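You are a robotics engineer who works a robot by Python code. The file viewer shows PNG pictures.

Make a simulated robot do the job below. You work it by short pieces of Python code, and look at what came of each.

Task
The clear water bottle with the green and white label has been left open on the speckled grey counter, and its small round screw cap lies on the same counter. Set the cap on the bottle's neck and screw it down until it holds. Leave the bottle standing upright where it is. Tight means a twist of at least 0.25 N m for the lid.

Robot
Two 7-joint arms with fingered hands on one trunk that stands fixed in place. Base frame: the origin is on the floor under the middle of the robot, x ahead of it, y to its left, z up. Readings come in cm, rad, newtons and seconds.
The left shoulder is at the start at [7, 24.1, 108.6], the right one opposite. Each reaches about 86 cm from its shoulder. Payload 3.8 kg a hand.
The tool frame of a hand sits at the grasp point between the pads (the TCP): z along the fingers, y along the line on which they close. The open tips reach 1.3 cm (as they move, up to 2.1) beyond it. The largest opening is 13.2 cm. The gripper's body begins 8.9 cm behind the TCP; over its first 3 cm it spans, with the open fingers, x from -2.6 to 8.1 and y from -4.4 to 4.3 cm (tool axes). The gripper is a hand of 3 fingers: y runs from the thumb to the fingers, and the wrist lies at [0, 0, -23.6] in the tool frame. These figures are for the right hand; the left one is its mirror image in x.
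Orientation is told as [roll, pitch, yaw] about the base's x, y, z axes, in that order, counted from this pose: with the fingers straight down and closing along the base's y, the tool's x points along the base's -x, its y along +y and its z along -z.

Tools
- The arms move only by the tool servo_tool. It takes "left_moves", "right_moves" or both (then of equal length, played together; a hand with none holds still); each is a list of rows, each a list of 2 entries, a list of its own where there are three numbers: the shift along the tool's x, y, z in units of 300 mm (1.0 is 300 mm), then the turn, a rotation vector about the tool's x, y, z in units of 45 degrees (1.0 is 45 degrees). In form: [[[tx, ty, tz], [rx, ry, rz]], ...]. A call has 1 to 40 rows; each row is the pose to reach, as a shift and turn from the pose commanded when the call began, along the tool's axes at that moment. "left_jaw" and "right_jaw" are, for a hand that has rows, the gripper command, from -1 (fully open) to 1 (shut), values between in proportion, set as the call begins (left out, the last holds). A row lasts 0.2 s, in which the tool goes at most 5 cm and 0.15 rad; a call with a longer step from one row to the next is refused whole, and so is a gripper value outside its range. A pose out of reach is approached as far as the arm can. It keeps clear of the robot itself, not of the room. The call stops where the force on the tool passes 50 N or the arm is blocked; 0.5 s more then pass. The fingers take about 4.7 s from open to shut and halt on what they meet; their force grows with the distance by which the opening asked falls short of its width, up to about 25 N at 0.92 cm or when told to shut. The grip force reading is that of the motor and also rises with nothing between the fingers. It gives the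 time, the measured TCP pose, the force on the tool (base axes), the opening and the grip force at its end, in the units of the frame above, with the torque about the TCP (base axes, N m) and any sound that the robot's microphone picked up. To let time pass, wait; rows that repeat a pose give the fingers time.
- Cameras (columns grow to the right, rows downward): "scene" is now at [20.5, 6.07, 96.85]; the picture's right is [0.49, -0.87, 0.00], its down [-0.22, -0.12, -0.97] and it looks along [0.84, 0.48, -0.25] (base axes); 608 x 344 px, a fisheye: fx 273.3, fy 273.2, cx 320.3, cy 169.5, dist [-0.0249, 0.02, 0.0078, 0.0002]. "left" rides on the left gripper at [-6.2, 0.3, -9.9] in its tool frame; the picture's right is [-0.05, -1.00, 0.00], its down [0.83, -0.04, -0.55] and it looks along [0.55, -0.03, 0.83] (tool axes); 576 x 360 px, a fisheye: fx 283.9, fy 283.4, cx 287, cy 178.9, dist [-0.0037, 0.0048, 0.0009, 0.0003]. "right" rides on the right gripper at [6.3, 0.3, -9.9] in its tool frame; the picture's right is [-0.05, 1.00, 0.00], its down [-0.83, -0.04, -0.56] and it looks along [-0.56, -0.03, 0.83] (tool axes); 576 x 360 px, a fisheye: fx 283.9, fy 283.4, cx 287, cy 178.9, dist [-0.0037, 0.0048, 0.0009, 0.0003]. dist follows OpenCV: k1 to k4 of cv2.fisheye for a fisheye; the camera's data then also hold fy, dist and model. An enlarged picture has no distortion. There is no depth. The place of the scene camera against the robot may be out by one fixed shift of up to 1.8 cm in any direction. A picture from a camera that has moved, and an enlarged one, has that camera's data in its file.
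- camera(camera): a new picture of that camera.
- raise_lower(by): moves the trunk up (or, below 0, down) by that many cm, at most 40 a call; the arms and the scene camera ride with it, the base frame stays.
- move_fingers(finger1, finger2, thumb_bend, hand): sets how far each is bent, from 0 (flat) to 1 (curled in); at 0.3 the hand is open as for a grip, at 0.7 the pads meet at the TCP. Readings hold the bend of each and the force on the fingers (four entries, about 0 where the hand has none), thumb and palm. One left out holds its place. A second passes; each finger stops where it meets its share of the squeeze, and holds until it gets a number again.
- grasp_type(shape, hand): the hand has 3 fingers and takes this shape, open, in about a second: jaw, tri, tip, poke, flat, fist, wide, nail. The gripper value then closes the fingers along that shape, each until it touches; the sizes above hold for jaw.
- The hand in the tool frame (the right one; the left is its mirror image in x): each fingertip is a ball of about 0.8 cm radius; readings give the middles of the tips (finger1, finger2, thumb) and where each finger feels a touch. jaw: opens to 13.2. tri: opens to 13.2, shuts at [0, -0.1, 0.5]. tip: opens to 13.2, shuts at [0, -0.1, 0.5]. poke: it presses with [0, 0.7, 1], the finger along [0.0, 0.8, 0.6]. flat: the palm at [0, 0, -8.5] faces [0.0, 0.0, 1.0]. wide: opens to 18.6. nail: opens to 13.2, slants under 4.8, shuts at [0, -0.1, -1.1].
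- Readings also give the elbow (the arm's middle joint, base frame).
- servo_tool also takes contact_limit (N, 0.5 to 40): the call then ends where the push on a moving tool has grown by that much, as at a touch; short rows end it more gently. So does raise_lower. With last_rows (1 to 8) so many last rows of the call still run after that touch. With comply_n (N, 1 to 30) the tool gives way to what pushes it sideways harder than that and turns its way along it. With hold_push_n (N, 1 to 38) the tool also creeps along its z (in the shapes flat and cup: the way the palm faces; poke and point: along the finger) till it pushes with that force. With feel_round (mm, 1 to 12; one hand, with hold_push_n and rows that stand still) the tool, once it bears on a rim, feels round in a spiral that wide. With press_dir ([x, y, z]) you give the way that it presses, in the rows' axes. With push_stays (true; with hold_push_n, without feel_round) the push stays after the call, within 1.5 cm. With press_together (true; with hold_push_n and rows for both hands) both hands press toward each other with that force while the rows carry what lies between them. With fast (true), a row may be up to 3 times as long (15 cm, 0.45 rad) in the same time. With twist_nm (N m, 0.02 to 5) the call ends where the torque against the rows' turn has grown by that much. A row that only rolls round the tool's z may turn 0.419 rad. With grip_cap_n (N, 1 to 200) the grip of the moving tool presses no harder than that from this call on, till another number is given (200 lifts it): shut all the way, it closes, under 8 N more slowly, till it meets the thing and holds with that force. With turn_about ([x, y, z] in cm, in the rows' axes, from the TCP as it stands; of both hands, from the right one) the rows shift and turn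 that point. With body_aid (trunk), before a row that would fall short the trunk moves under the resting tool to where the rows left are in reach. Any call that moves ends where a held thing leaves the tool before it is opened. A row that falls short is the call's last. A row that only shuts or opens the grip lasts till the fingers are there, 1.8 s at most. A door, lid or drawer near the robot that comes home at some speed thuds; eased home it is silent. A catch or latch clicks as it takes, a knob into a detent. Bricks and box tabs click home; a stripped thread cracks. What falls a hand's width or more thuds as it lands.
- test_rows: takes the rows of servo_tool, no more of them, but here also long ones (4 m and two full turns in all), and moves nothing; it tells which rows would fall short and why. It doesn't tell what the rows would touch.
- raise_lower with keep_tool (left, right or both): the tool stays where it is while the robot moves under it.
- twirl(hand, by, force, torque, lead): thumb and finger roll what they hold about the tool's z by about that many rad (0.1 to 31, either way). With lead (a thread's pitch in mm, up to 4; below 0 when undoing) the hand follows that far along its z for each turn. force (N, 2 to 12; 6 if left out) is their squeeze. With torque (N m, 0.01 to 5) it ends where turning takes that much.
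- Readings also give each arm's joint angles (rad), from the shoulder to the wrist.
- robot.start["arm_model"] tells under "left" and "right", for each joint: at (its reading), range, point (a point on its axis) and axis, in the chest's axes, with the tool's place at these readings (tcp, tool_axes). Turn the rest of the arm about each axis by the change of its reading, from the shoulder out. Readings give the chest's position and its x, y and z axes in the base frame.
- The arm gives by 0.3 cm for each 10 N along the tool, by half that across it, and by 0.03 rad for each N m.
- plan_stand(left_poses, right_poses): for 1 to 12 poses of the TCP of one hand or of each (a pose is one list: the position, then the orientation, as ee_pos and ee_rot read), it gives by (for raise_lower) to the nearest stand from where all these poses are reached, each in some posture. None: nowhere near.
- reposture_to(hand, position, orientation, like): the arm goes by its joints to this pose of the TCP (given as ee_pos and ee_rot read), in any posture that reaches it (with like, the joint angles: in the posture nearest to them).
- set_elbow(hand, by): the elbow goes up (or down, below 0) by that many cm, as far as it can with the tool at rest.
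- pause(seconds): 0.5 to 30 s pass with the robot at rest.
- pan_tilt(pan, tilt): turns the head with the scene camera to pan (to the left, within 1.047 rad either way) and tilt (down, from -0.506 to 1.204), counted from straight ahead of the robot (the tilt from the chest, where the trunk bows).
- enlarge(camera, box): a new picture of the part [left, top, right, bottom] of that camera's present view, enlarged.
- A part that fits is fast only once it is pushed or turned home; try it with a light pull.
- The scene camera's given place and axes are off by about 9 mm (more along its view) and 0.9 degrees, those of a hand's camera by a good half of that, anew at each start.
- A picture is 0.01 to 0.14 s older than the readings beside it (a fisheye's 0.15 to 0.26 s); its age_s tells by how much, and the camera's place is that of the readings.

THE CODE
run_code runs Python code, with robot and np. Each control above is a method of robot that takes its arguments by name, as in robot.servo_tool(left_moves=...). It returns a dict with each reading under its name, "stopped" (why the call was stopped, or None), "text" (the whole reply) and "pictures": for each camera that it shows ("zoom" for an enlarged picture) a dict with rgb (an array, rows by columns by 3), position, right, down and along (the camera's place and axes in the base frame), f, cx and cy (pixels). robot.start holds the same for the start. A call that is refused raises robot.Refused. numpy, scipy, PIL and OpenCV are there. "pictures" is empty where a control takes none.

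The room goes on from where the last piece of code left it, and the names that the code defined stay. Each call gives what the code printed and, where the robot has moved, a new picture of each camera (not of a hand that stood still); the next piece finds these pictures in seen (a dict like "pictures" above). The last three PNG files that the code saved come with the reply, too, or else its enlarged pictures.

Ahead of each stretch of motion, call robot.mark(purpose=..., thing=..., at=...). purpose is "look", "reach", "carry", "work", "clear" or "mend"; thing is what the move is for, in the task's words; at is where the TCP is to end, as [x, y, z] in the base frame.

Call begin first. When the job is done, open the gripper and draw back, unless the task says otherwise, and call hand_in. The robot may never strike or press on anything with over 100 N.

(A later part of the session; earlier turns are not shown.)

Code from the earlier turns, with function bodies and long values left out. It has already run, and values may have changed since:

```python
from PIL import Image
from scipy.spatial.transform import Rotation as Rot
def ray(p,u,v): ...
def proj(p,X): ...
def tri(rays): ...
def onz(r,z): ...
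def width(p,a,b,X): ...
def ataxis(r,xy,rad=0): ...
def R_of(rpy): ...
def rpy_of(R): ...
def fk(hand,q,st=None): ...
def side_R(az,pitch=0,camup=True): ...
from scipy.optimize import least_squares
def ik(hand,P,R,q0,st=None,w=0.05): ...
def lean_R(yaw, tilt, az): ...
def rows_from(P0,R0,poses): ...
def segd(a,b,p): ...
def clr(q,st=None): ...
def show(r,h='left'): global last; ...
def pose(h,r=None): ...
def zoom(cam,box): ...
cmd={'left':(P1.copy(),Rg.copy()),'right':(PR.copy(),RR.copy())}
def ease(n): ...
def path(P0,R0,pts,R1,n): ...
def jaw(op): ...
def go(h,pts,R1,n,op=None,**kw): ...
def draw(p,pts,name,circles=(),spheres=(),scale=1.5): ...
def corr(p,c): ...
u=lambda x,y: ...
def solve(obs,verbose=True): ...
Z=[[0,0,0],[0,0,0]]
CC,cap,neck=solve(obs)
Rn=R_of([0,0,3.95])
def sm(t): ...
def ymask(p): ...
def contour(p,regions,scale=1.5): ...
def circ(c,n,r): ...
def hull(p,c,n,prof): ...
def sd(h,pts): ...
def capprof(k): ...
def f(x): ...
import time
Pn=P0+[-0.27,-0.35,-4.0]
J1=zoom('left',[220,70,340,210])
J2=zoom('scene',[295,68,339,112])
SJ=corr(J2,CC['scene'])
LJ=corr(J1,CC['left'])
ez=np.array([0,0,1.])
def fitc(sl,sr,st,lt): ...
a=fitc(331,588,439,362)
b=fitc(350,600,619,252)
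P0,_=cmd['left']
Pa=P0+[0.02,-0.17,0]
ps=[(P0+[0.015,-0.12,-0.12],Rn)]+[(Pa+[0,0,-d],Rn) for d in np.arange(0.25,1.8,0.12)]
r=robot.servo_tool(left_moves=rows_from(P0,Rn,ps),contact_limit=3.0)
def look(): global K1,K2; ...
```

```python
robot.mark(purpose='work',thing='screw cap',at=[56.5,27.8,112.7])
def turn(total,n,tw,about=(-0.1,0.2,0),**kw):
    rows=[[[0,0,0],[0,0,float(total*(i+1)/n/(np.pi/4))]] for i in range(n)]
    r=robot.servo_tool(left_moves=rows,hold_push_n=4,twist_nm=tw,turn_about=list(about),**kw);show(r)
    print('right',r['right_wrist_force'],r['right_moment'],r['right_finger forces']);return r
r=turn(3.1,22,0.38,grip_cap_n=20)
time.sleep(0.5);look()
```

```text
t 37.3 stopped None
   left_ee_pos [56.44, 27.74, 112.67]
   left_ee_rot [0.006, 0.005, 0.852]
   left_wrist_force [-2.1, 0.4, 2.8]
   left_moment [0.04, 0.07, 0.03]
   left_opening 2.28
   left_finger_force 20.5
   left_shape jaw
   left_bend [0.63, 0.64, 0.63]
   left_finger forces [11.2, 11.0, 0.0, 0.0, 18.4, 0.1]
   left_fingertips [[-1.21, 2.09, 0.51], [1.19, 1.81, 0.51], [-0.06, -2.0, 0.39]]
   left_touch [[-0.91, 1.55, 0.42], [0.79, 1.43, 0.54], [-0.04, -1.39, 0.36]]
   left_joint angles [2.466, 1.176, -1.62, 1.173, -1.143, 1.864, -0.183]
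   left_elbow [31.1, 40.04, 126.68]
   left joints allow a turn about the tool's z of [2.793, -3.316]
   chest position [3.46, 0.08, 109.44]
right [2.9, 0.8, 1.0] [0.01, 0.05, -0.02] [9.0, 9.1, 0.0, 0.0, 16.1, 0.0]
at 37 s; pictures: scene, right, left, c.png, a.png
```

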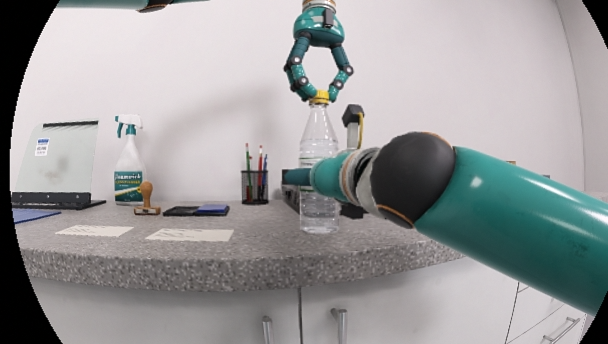

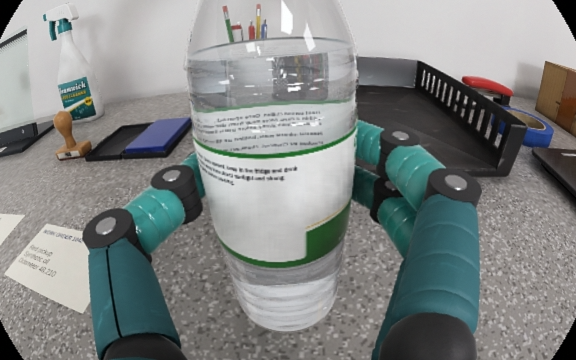

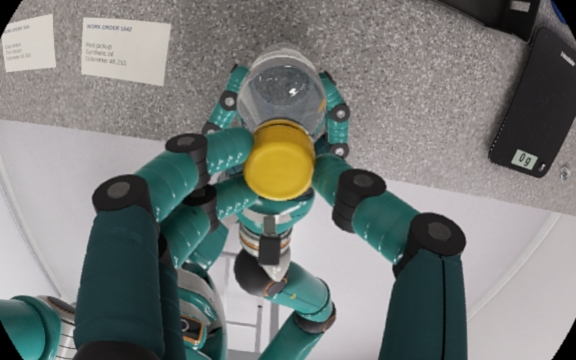

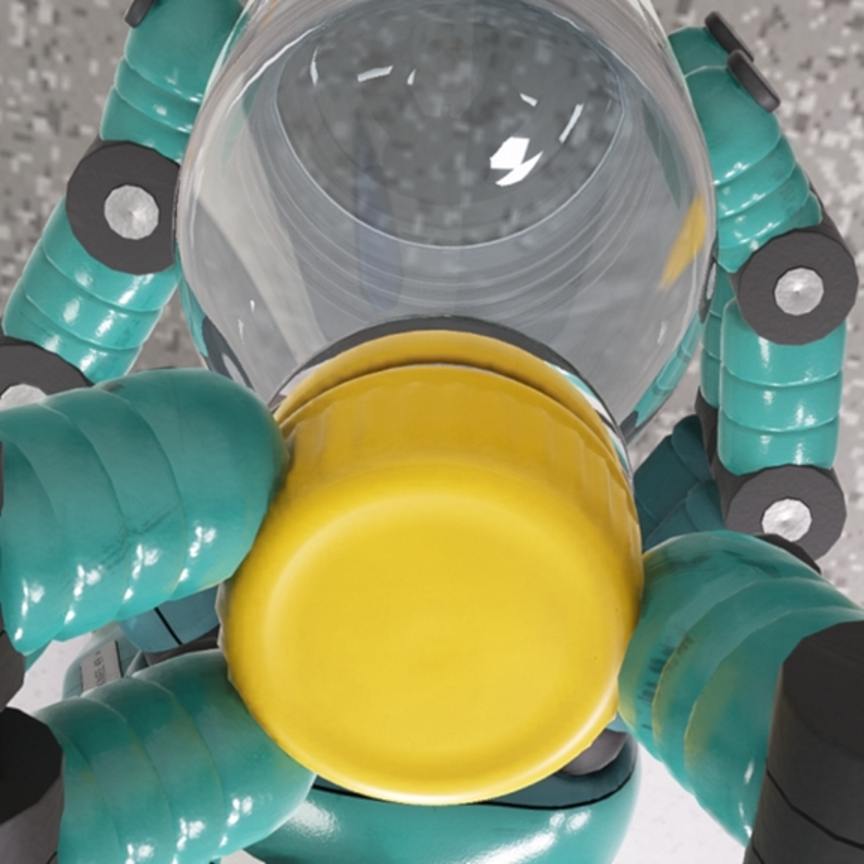

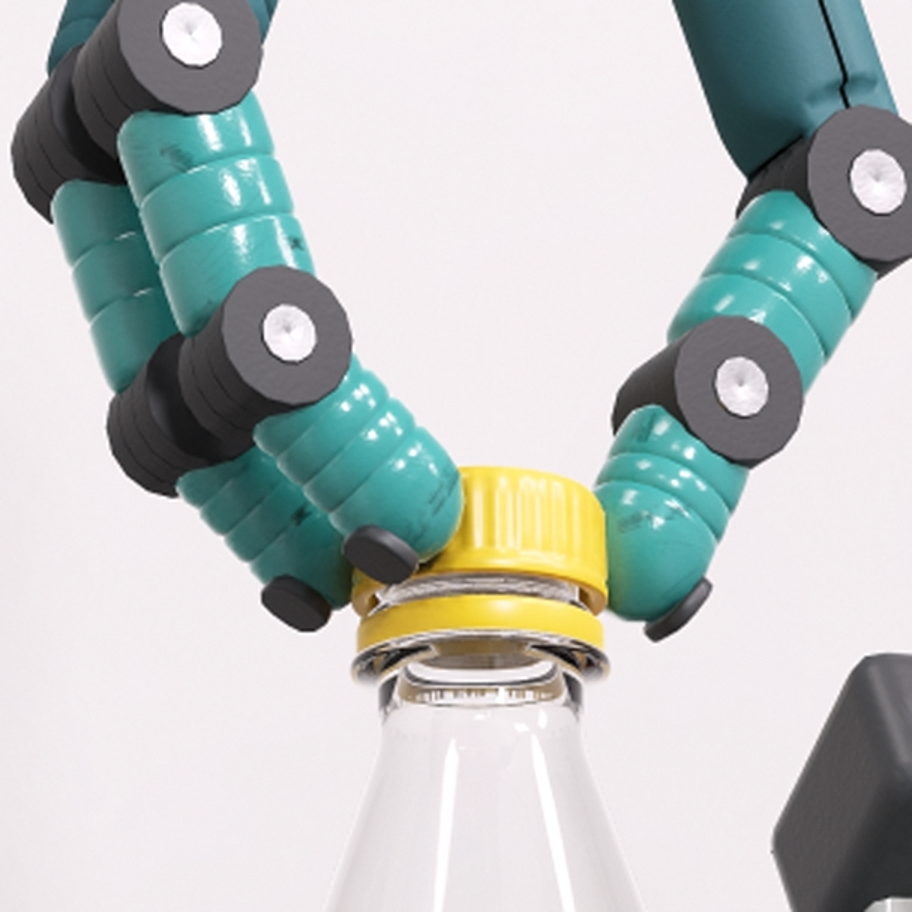

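```python
r=turn(2.68,22,0.38,about=(-0.08,0.2,0))
time.sleep(0.5);look()
```

```text
t 44.6 stopped None
   left_ee_pos [56.34, 28.02, 112.27]
   left_ee_rot [0.002, 0.001, -1.833]
   left_wrist_force [3.3, 1.8, -0.2]
   left_moment [0.02, -0.06, 0.07]
   left_opening 1.2
   left_finger_force 19.9
   left_shape jaw
   left_bend [0.71, 0.73, 0.72]
   left_finger forces [3.8, 0.0, 0.0, 0.1, 0.0, 0.0]
   left_fingertips [[-1.27, 0.66, 0.09], [1.2, 0.45, 0.09], [-0.08, -0.16, -0.25]]
   left_touch [[-1.2, 0.25, 0.13], None, None]
   left_joint angles [2.278, 1.183, -1.285, 1.203, -1.309, 1.976, -2.812]
   left_elbow [31.99, 40.95, 123.45]
   left joints allow a turn about the tool's z of [0.175, -5.934]
   chest position [3.45, 0.06, 109.44]
right [-4.8, -3.4, 2.7] [-0.11, -0.17, -0.02] [7.6, 7.7, 0.1, 0.0, 15.4, 0.0]
at 45 s; pictures: scene, right, left, c.png, a.png
```

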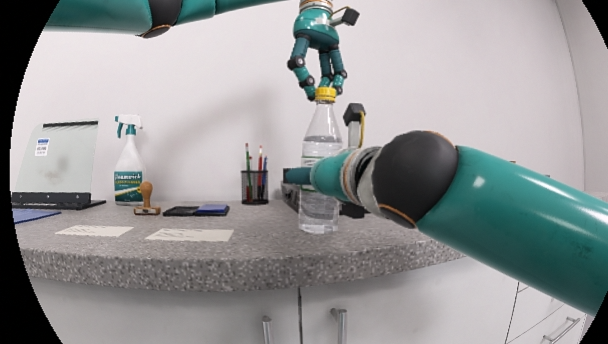

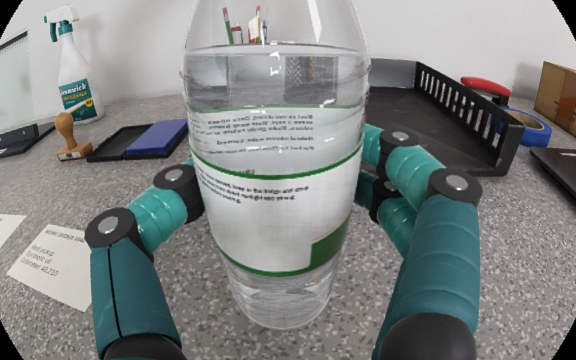

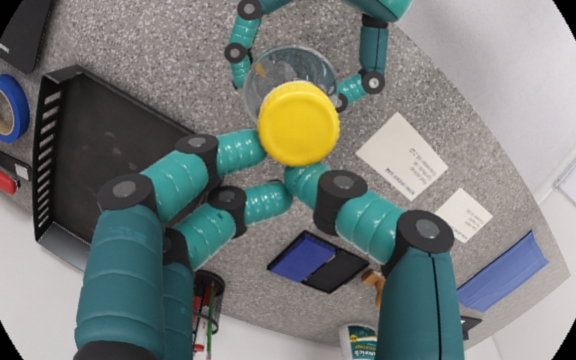

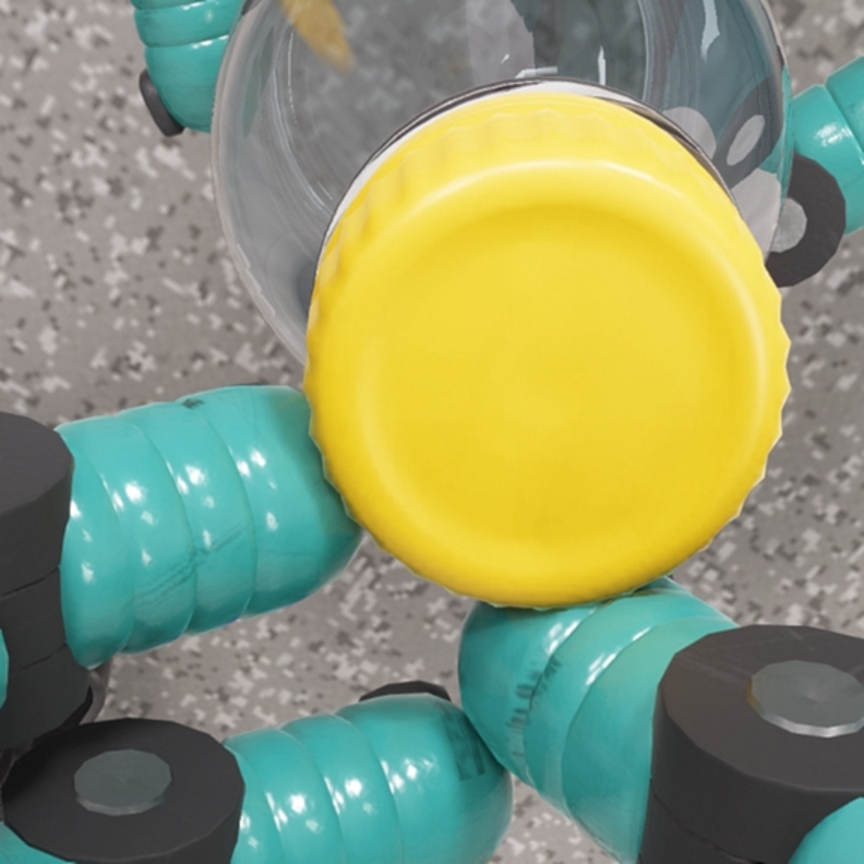

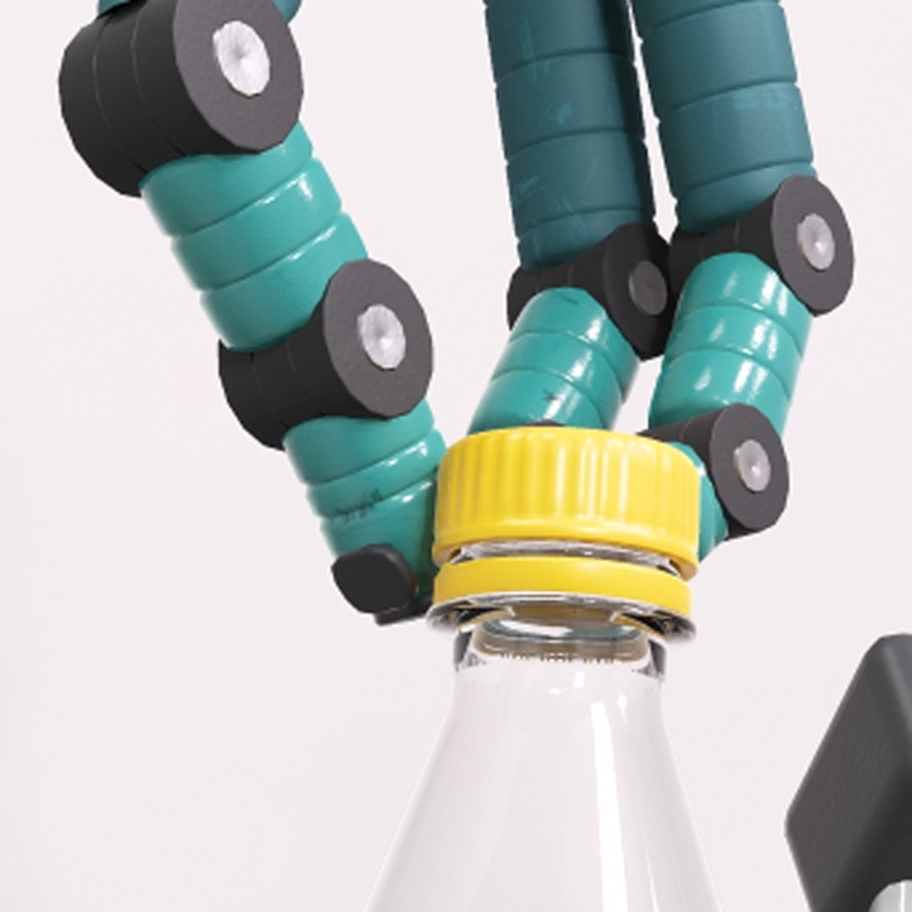

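```python
print(r['text'][:600])
robot.mark(purpose='mend',thing='water bottle',at=[56.3,28.0,112.3])
r=robot.servo_tool(left_moves=[Z],left_jaw=jaw(5.2));show(r);show(r,'right')
time.sleep(0.5);look()
```

```text
time_s: 44.6
left_ee_pos: [56.34, 28.02, 112.27]
left_ee_rot: [0.002, 0.001, -1.833]
left_wrist_force: [3.3, 1.8, -0.2]
left_moment: [0.02, -0.06, 0.07]
left_opening: 1.2
left_finger_force: 19.9
left_shape: jaw
left_bend: [0.71, 0.73, 0.72]
left_finger forces: [3.8, 0.0, 0.0, 0.1, 0.0, 0.0]
left_fingertips: [[-1.27, 0.66, 0.09], [1.2, 0.45, 0.09], [-0.08, -0.16, -0.25]]
left_touch: [[-1.2, 0.25, 0.13], -, -]
left_joint angles: [2.278, 1.183, -1.285, 1.203, -1.309, 1.976, -2.812]
left_elbow: [31.99, 40.95, 123.45]
right_ee_pos: [56.24, 28.1, 99.73]
right_ee_rot: [2.606, 1.561, 0.315]
right_wris
t 45.8 stopped None
   left_ee_pos [56.3, 28.0, 112.24]
   left_ee_rot [0.001, -0.001, -1.833]
   left_wrist_force [0.5, -0.2, 0.2]
   left_mean force [1.4, 0.65, 0.34]
   left_moment [0.0, 0.03, 0.01]
   left_opening 5.3
   left_finger_force 0.0
   left_shape jaw
   left_bend [0.54, 0.54, 0.54]
   left_finger forces [0.0, 0.1, 0.0, 0.0, 0.0, 0.1]
   left_fingertips [[-1.14, 3.51, 0.51], [1.21, 3.41, 0.48], [0.05, -3.55, 0.41]]
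   left_joint angles [2.278, 1.183, -1.285, 1.204, -1.307, 1.977, -2.81]
   left_elbow [31.99, 40.95, 123.45]
   left joints allow a turn about the tool's z of [0.175, -5.934]
   chest position [3.48, 0.09, 109.44]
t 45.8 stopped None
   right_ee_pos [56.43, 28.26, 99.71]
   right_ee_rot [3.072, 1.567, 0.781]
   right_wrist_force [0.9, 1.1, 2.6]
   right_mean force [-1.67, -1.44, 2.56]
   right_moment [0.01, 0.04, -0.03]
   right_opening 5.04
   right_finger_force 18.1
   right_shape jaw
   right_bend [0.56, 0.56, 0.54]
   right_finger forces [7.8, 7.6, 0.0, 0.0, 15.7, 0.1]
   right_fingertips [[1.15, 3.08, 0.4], [-1.21, 3.13, 0.45], [0.0, -3.56, 0.44]]
   right_touch [[1.1, 2.56, 0.26], [-1.17, 2.64, 0.31], [0.02, -2.9, 0.06]]
   right_joint angles [1.396, 0.12, -0.885, 1.545, -0.19, -0.644, 2.519]
   right_elbow [33.77, -17.47, 91.07]
   chest position [3.48, 0.09, 109.44]
at 46 s; pictures: scene, right, left, c.png, a.png
```

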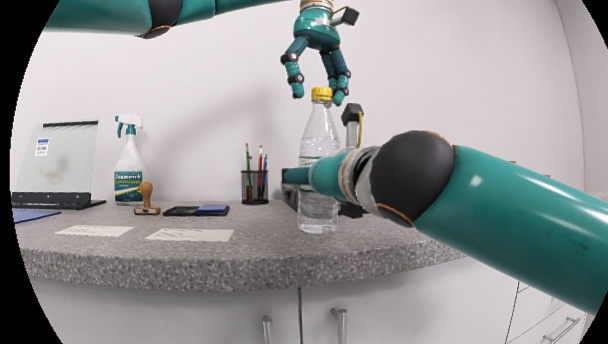

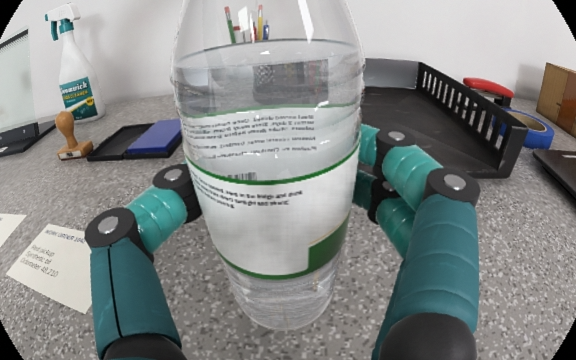

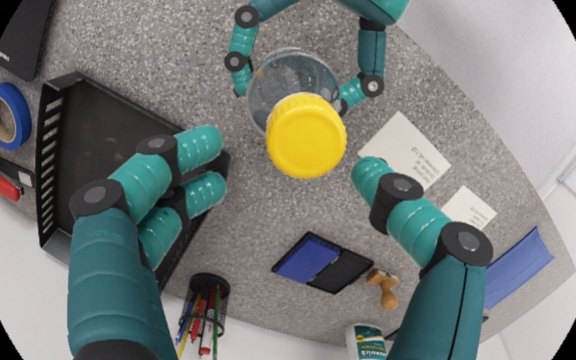

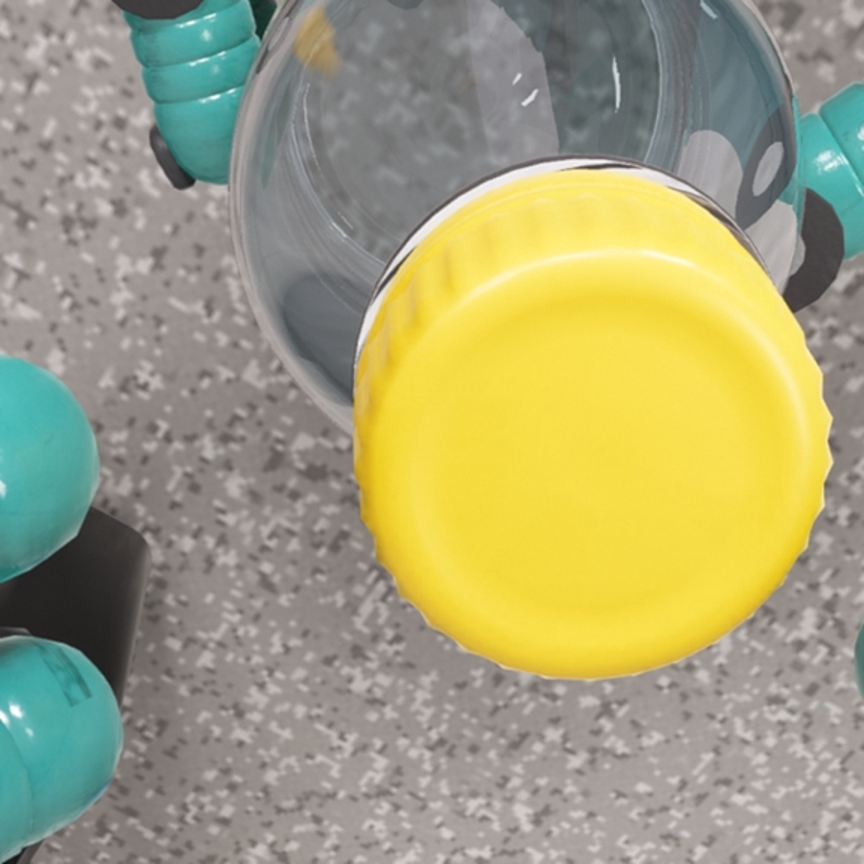

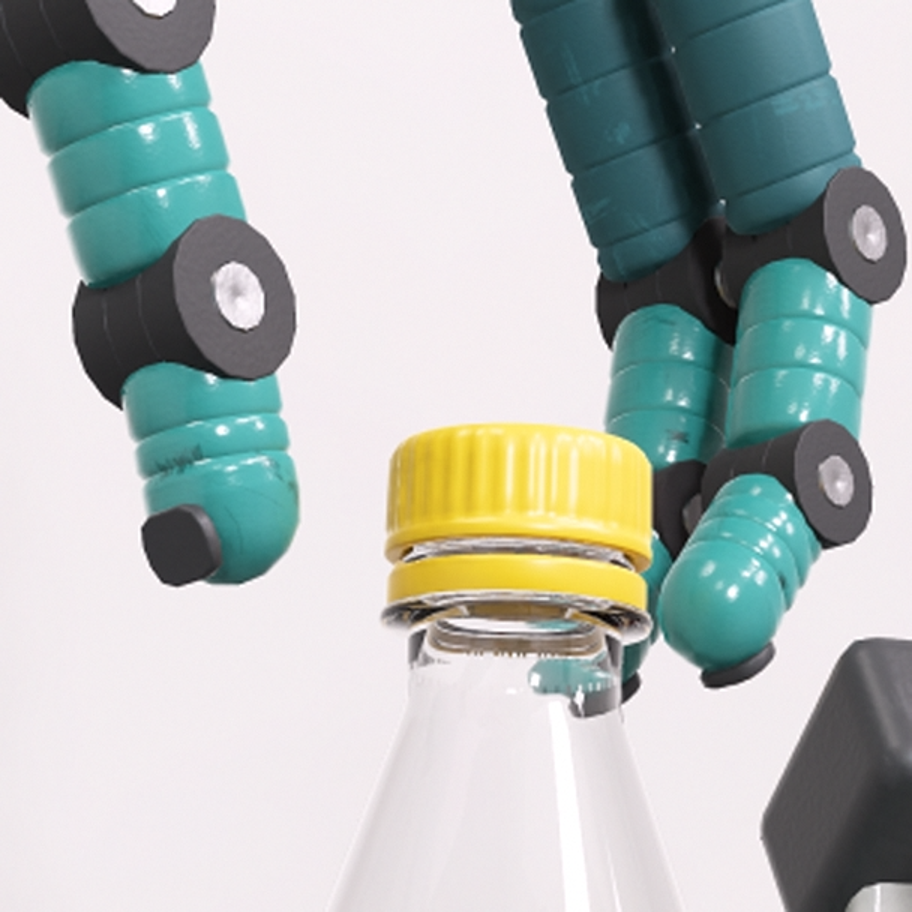

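```python
M2=zoom('scene',[240,80,400,240]);M3=zoom('right',[140,60,430,350]);M1=zoom('left',[236,60,376,200])
def fitcap(Sz,Lz,x0):
    S_=corr(Sz,CC['scene']);L_=corr(Lz,CC['left'])
    return S_,L_
S_=corr(K2,CC['scene']);L_=corr(K1,CC['left'])
ct,e=tri([ray(S_,*u(521,456)),ray(L_,*u(597,462))]);print('cap top',ct,e)
base=np.array([56.71,28.40,90.5]);ax=(ct-base)/np.linalg.norm(ct-base);print(ax,np.degrees(np.arccos(ax[2])))
b0=base+[0,0,0.25]
cir=[(b0+h*ax,r_,ax) for h,r_ in((0.3,3.1),(6.3,3.26),(11.3,3.26),(13.5,3.26))]
draw(corr(M2,CC['scene']),[ct],'a.png',circles=cir);draw(corr(M3,CC['right']),[],'b.png',circles=cir);draw(corr(M1,CC['left']),[ct],'c.png',circles=cir)
```

```text
cap top [ 55.023  26.778 112.233] [0.16264075303058198, 0.16264075303059788]
[-0.077 -0.074  0.994] 6.147283318798394
at 46 s; pictures: a.png, b.png, c.png
```

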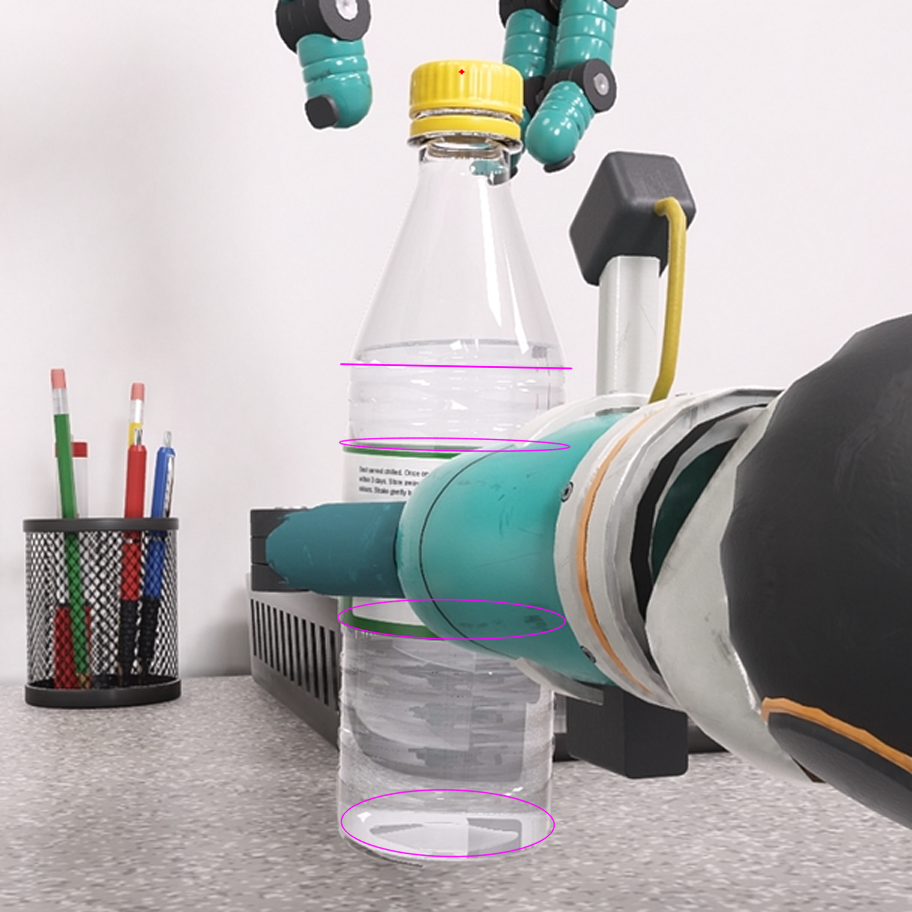

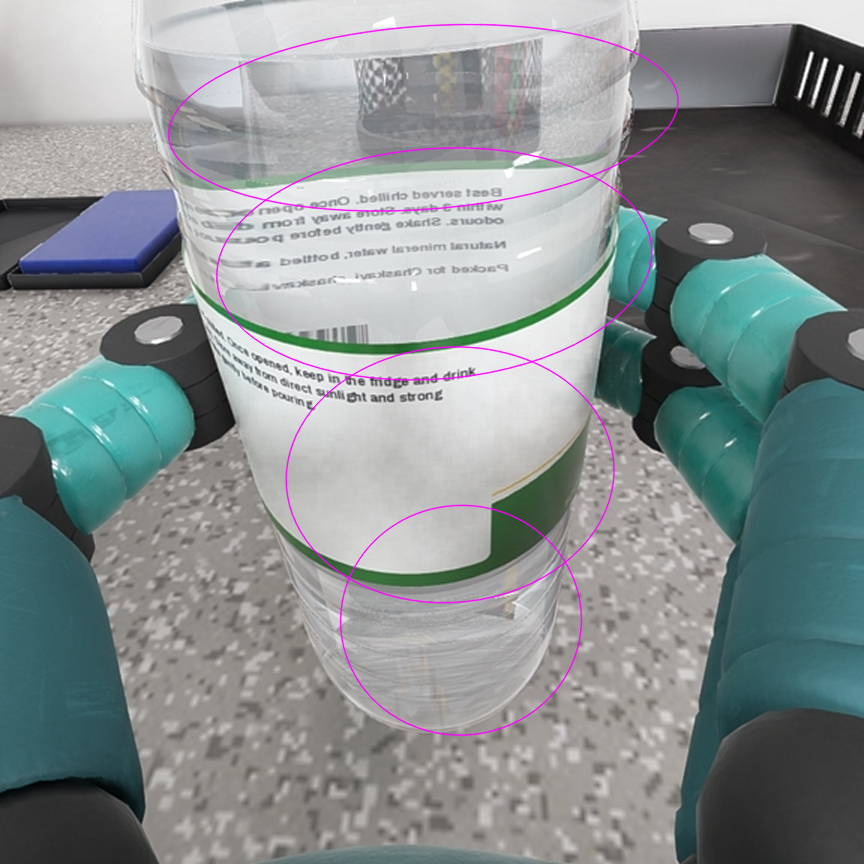

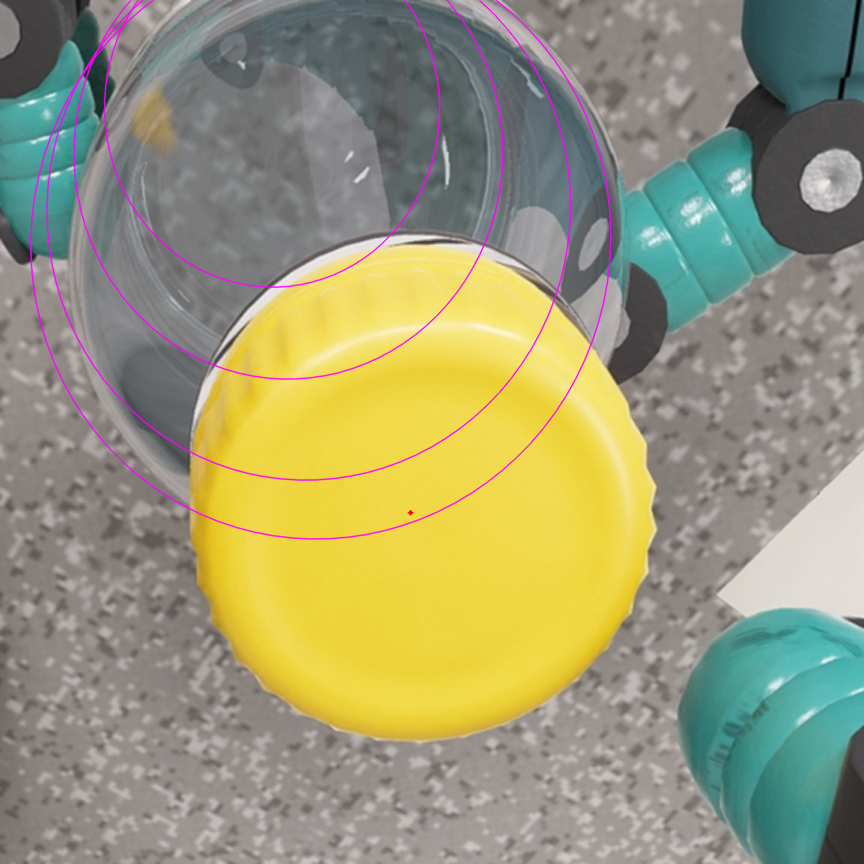

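```python
PR0,RR0=cmd['right'];piv=np.r_[base[:2]+2.7*ax[:2]/np.linalg.norm(ax[:2]),90.55]
rv=np.cross(ax,ez);rv=rv/np.linalg.norm(rv)*0.103
PL0=np.array([56.31,28.0,112.24]);RL0=R_of([0,0,-1.833])
RL1=R_of([0,0,-0.3]);PL1=np.r_[(np.array([56.6,28.35,0])-RL1@[-0.05,0.2,0])[:2],112.45]
N=15;Lp=[];Rp_=[]
for i in range(1,N+1):
    Q=Rot.from_rotvec(rv*sm(i/6)).as_matrix();Rp_.append((piv+Q@(PR0-piv),Q@RR0))
    a=np.clip((i-4)/11,0,1);Lp.append((PL0+(PL1-PL0)*a,R_of([0,0,-1.833+1.533*a])))
robot.mark(purpose='mend',thing='water bottle',at=[float(x) for x in Rp_[-1][0]])
r=robot.servo_tool(left_moves=rows_from(PL0,RL0,Lp),right_moves=rows_from(PR0,RR0,Rp_));show(r);show(r,'right')
cmd['left']=Lp[-1];cmd['right']=Rp_[-1]
time.sleep(0.7);look()
```

```text
t 49.2 stopped None
   left_ee_pos [56.44, 28.29, 112.56]
   left_ee_rot [-0.001, -0.001, -0.299]
   left_wrist_force [-0.5, 1.0, 0.9]
   left_moment [0.04, -0.03, -0.05]
   left_opening 5.21
   left_finger_force 0.1
   left_shape jaw
   left_bend [0.54, 0.54, 0.54]
   left_finger forces [0.0, 0.0, 0.0, 0.0, 0.0, 0.2]
   left_fingertips [[-1.14, 3.51, 0.51], [1.21, 3.41, 0.48], [-0.05, -3.49, 0.45]]
   left_joint angles [2.423, 1.192, -1.546, 1.182, -1.183, 1.883, -1.325]
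   left_elbow [31.33, 40.6, 126.01]
   left joints allow a turn about the tool's z of [1.571, -4.538]
   chest position [3.45, 0.08, 109.44]
t 49.2 stopped None
   right_ee_pos [57.18, 28.85, 99.52]
   right_ee_rot [-0.113, 1.473, -2.4]
   right_wrist_force [-1.9, 0.5, 3.0]
   right_moment [-0.02, 0.02, -0.02]
   right_opening 5.06
   right_finger_force 18.0
   right_shape jaw
   right_bend [0.56, 0.56, 0.54]
   right_finger forces [7.5, 7.4, 0.1, 0.0, 16.2, 0.0]
   right_fingertips [[1.14, 3.09, 0.55], [-1.21, 3.13, 0.45], [0.0, -3.56, 0.44]]
   right_touch [[1.06, 2.62, 0.29], [-1.13, 2.65, 0.23], [-0.03, -3.05, -0.01]]
   right_joint angles [1.48, 0.138, -0.904, 1.518, -0.023, -0.716, 2.477]
   right_elbow [35.27, -16.75, 93.39]
   right joints allow a turn about the tool's z of [1.571, -6.283]
   chest position [3.45, 0.08, 109.44]
at 49 s; pictures: scene, right, left, c.png, a.png
```

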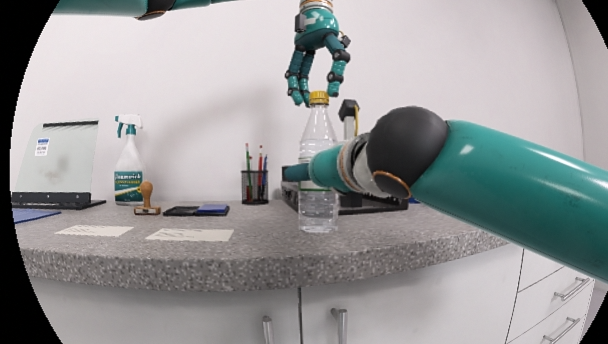

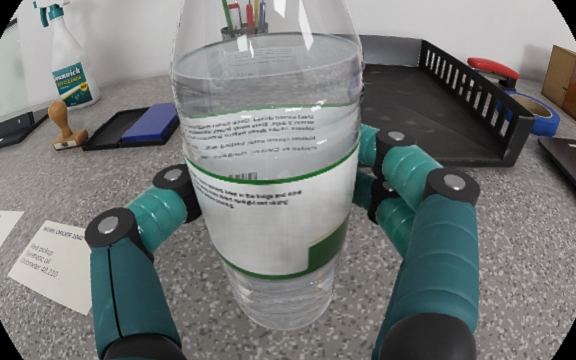

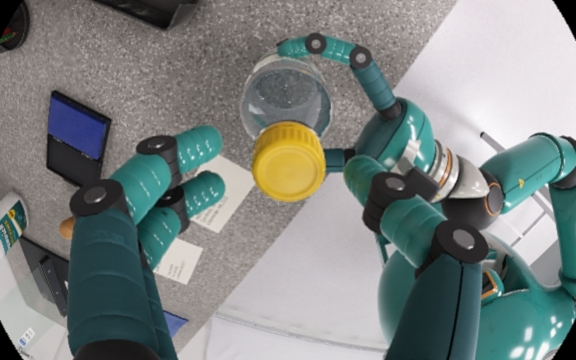

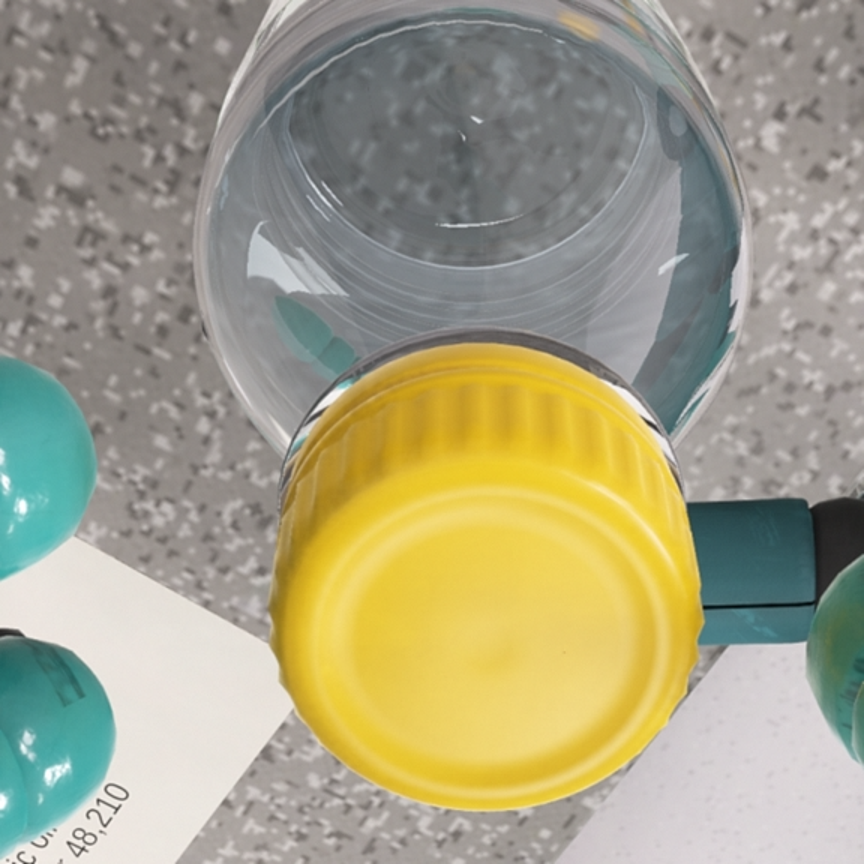

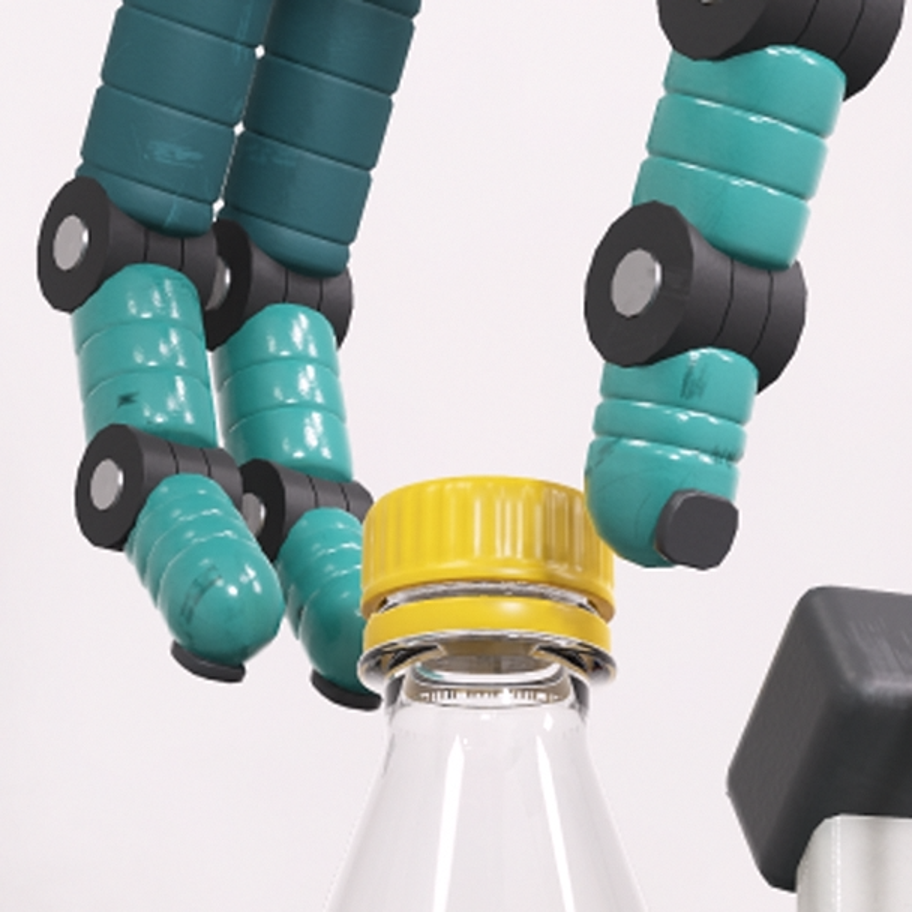

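```python
P0,R0_=cmd['left'];Pt=P0+R0_@[-0.08,-0.35,0]
robot.mark(purpose='work',thing='screw cap',at=[float(x) for x in Pt])
rows=rows_from(P0,R0_,[((P0+Pt)/2,R0_)]+[(Pt,R0_)]*2)
r=robot.servo_tool(left_moves=rows,left_jaw=1.0,grip_cap_n=200);show(r);print('right',r['right_wrist_force'],r['right_moment'])
cmd['left']=(Pt,R0_)
time.sleep(0.7);look();Kpre=(K1,K2)
```

```text
t 50.3 stopped None
   left_ee_pos [56.39, 27.9, 112.51]
   left_ee_rot [-0.003, 0.0, -0.298]
   left_wrist_force [-0.8, 0.6, 1.0]
   left_moment [0.03, -0.01, 0.0]
   left_opening 2.54
   left_finger_force 0.1
   left_shape jaw
   left_bend [0.61, 0.62, 0.63]
   left_finger forces [1.3, 0.0, 0.0, 0.0, 1.1, 0.0]
   left_fingertips [[-1.27, 2.23, 0.65], [1.22, 2.18, 0.57], [-0.02, -2.26, 0.41]]
   left_touch [[-0.84, 1.62, 0.62], None, [-0.2, -1.39, 0.37]]
   left_joint angles [2.423, 1.189, -1.543, 1.19, -1.182, 1.881, -1.316]
   left_elbow [31.46, 40.2, 126.06]
   left joints allow a turn about the tool's z of [1.745, -4.538]
   chest position [3.45, 0.07, 109.44]
right [-2.0, 1.3, 3.8] [0.0, 0.01, -0.02]
at 50 s; pictures: scene, left, c.png, a.png
```

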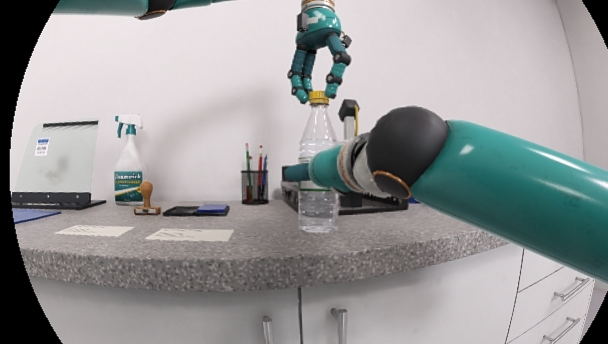

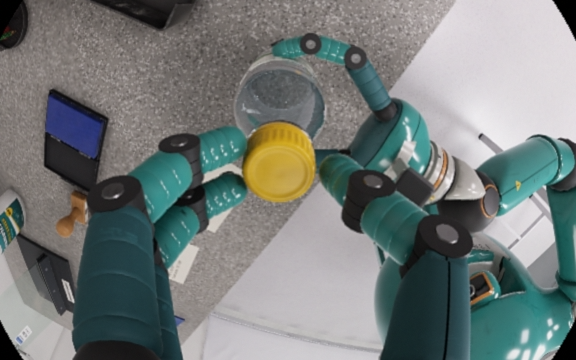

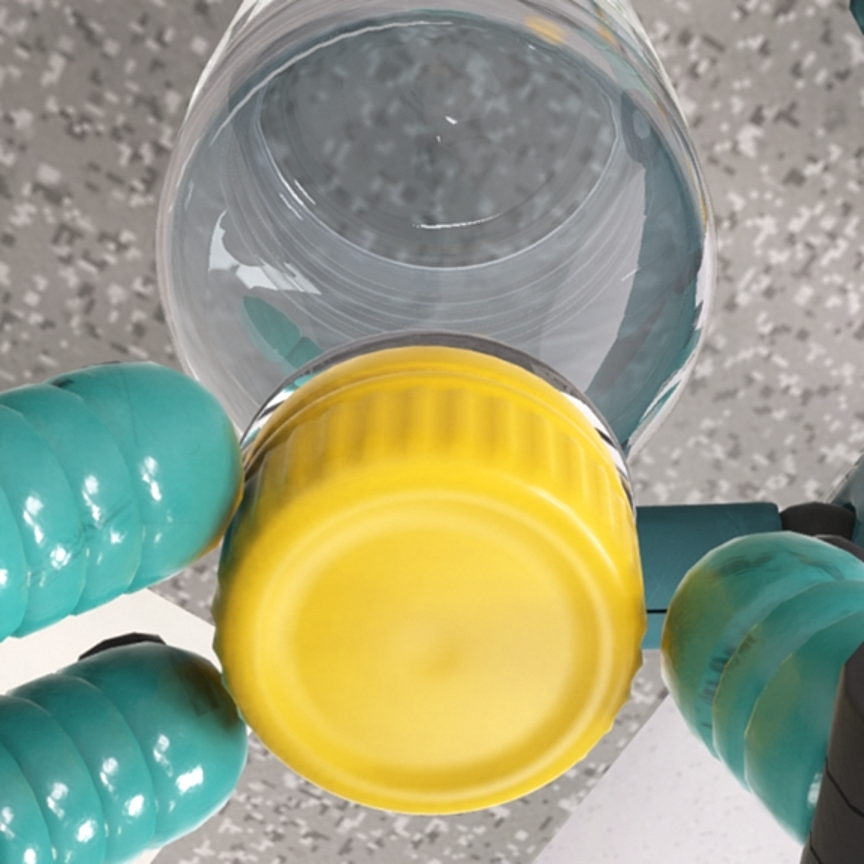

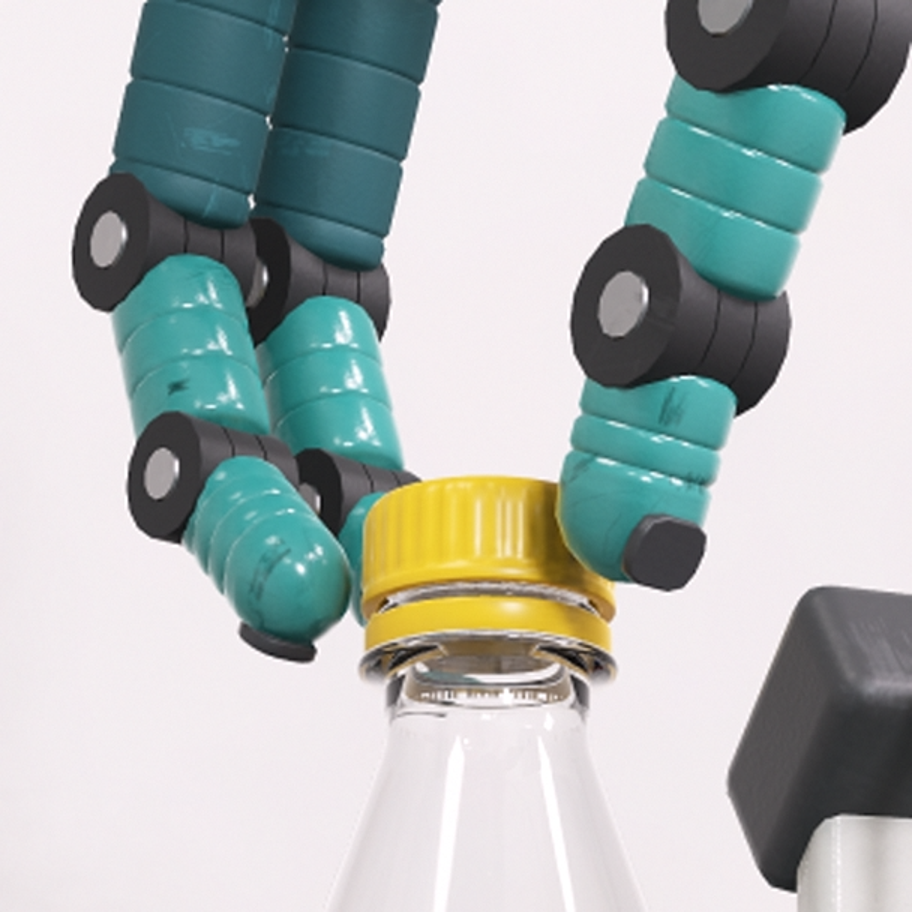

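```python
r=robot.servo_tool(left_moves=[Z],left_jaw=1.0);show(r);print('right',r['right_wrist_force'],r['right_moment'])
look();Kpre=(K1,K2)
def turn2(total,n,tw,about=(0.0,0.2,0)):
    rows=[[[0,0,0],[0,0,float(total*(i+1)/n/(np.pi/4))]] for i in range(n)]
    r=robot.servo_tool(left_moves=rows,twist_nm=tw,turn_about=list(about));show(r)
    print('right',r['right_wrist_force'],r['right_moment'],r['right_finger forces']);return r
if r['left_finger_force']>15:
    r=turn2(0.3,8,0.33)
    look()
```

```text
t 51.0 stopped None
   left_ee_pos [56.41, 27.91, 112.46]
   left_ee_rot [-0.002, 0.0, -0.3]
   left_wrist_force [-0.3, 0.2, 0.5]
   left_mean force [-0.06, 0.21, 0.24]
   left_moment [0.01, -0.05, -0.05]
   left_opening 2.39
   left_finger_force 17.1
   left_shape jaw
   left_bend [0.62, 0.64, 0.63]
   left_finger forces [8.9, 6.3, 0.0, 0.1, 14.4, 0.1]
   left_fingertips [[-1.21, 2.08, 0.51], [1.26, 1.83, 0.49], [-0.02, -2.0, 0.44]]
   left_touch [[-0.88, 1.54, 0.49], [0.82, 1.47, 0.5], [-0.09, -1.35, 0.31]]
   left_joint angles [2.423, 1.189, -1.543, 1.192, -1.182, 1.881, -1.316]
   left_elbow [31.46, 40.2, 126.06]
   left joints allow a turn about the tool's z of [1.745, -4.538]
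   chest position [3.46, 0.08, 109.44]
right [-1.6, 1.0, 3.4] [-0.02, 0.01, 0.02]
t 53.5 stopped stopped in row 7 (left hand): the torque grew by the amount asked; the commanded pose is now the measured one
   left_ee_pos [56.33, 27.87, 112.51]
   left_ee_rot [0.002, -0.006, -0.513]
   left_wrist_force [0.5, 0.1, -0.2]
   left_moment [0.0, -0.02, 0.23]
   left_opening 2.37
   left_finger_force 25.1
   left_shape jaw
   left_bend [0.62, 0.65, 0.63]
   left_finger forces [11.9, 13.4, 0.1, 0.0, 21.9, 0.1]
   left_fingertips [[-1.21, 2.08, 0.51], [1.23, 1.65, 0.36], [0.03, -1.98, 0.26]]
   left_touch [[-0.91, 1.57, 0.5], [0.76, 1.34, 0.41], [-0.06, -1.26, 0.28]]
   left_joint angles [2.428, 1.199, -1.548, 1.21, -1.182, 1.873, -1.522]
   left_elbow [30.67, 40.48, 126.09]
   left joints allow a turn about the tool's z of [1.396, -4.712]
   chest position [3.48, 0.09, 109.43]
   stopped in row 7 (left hand) the torque grew by the amount asked; the commanded pose is now the measured one
right [-1.7, 0.2, 1.8] [-0.03, -0.06, -0.28] [7.8, 6.7, 0.0, 0.1, 17.1, 0.1]
at 54 s; pictures: scene, left, c.png, a.png
```

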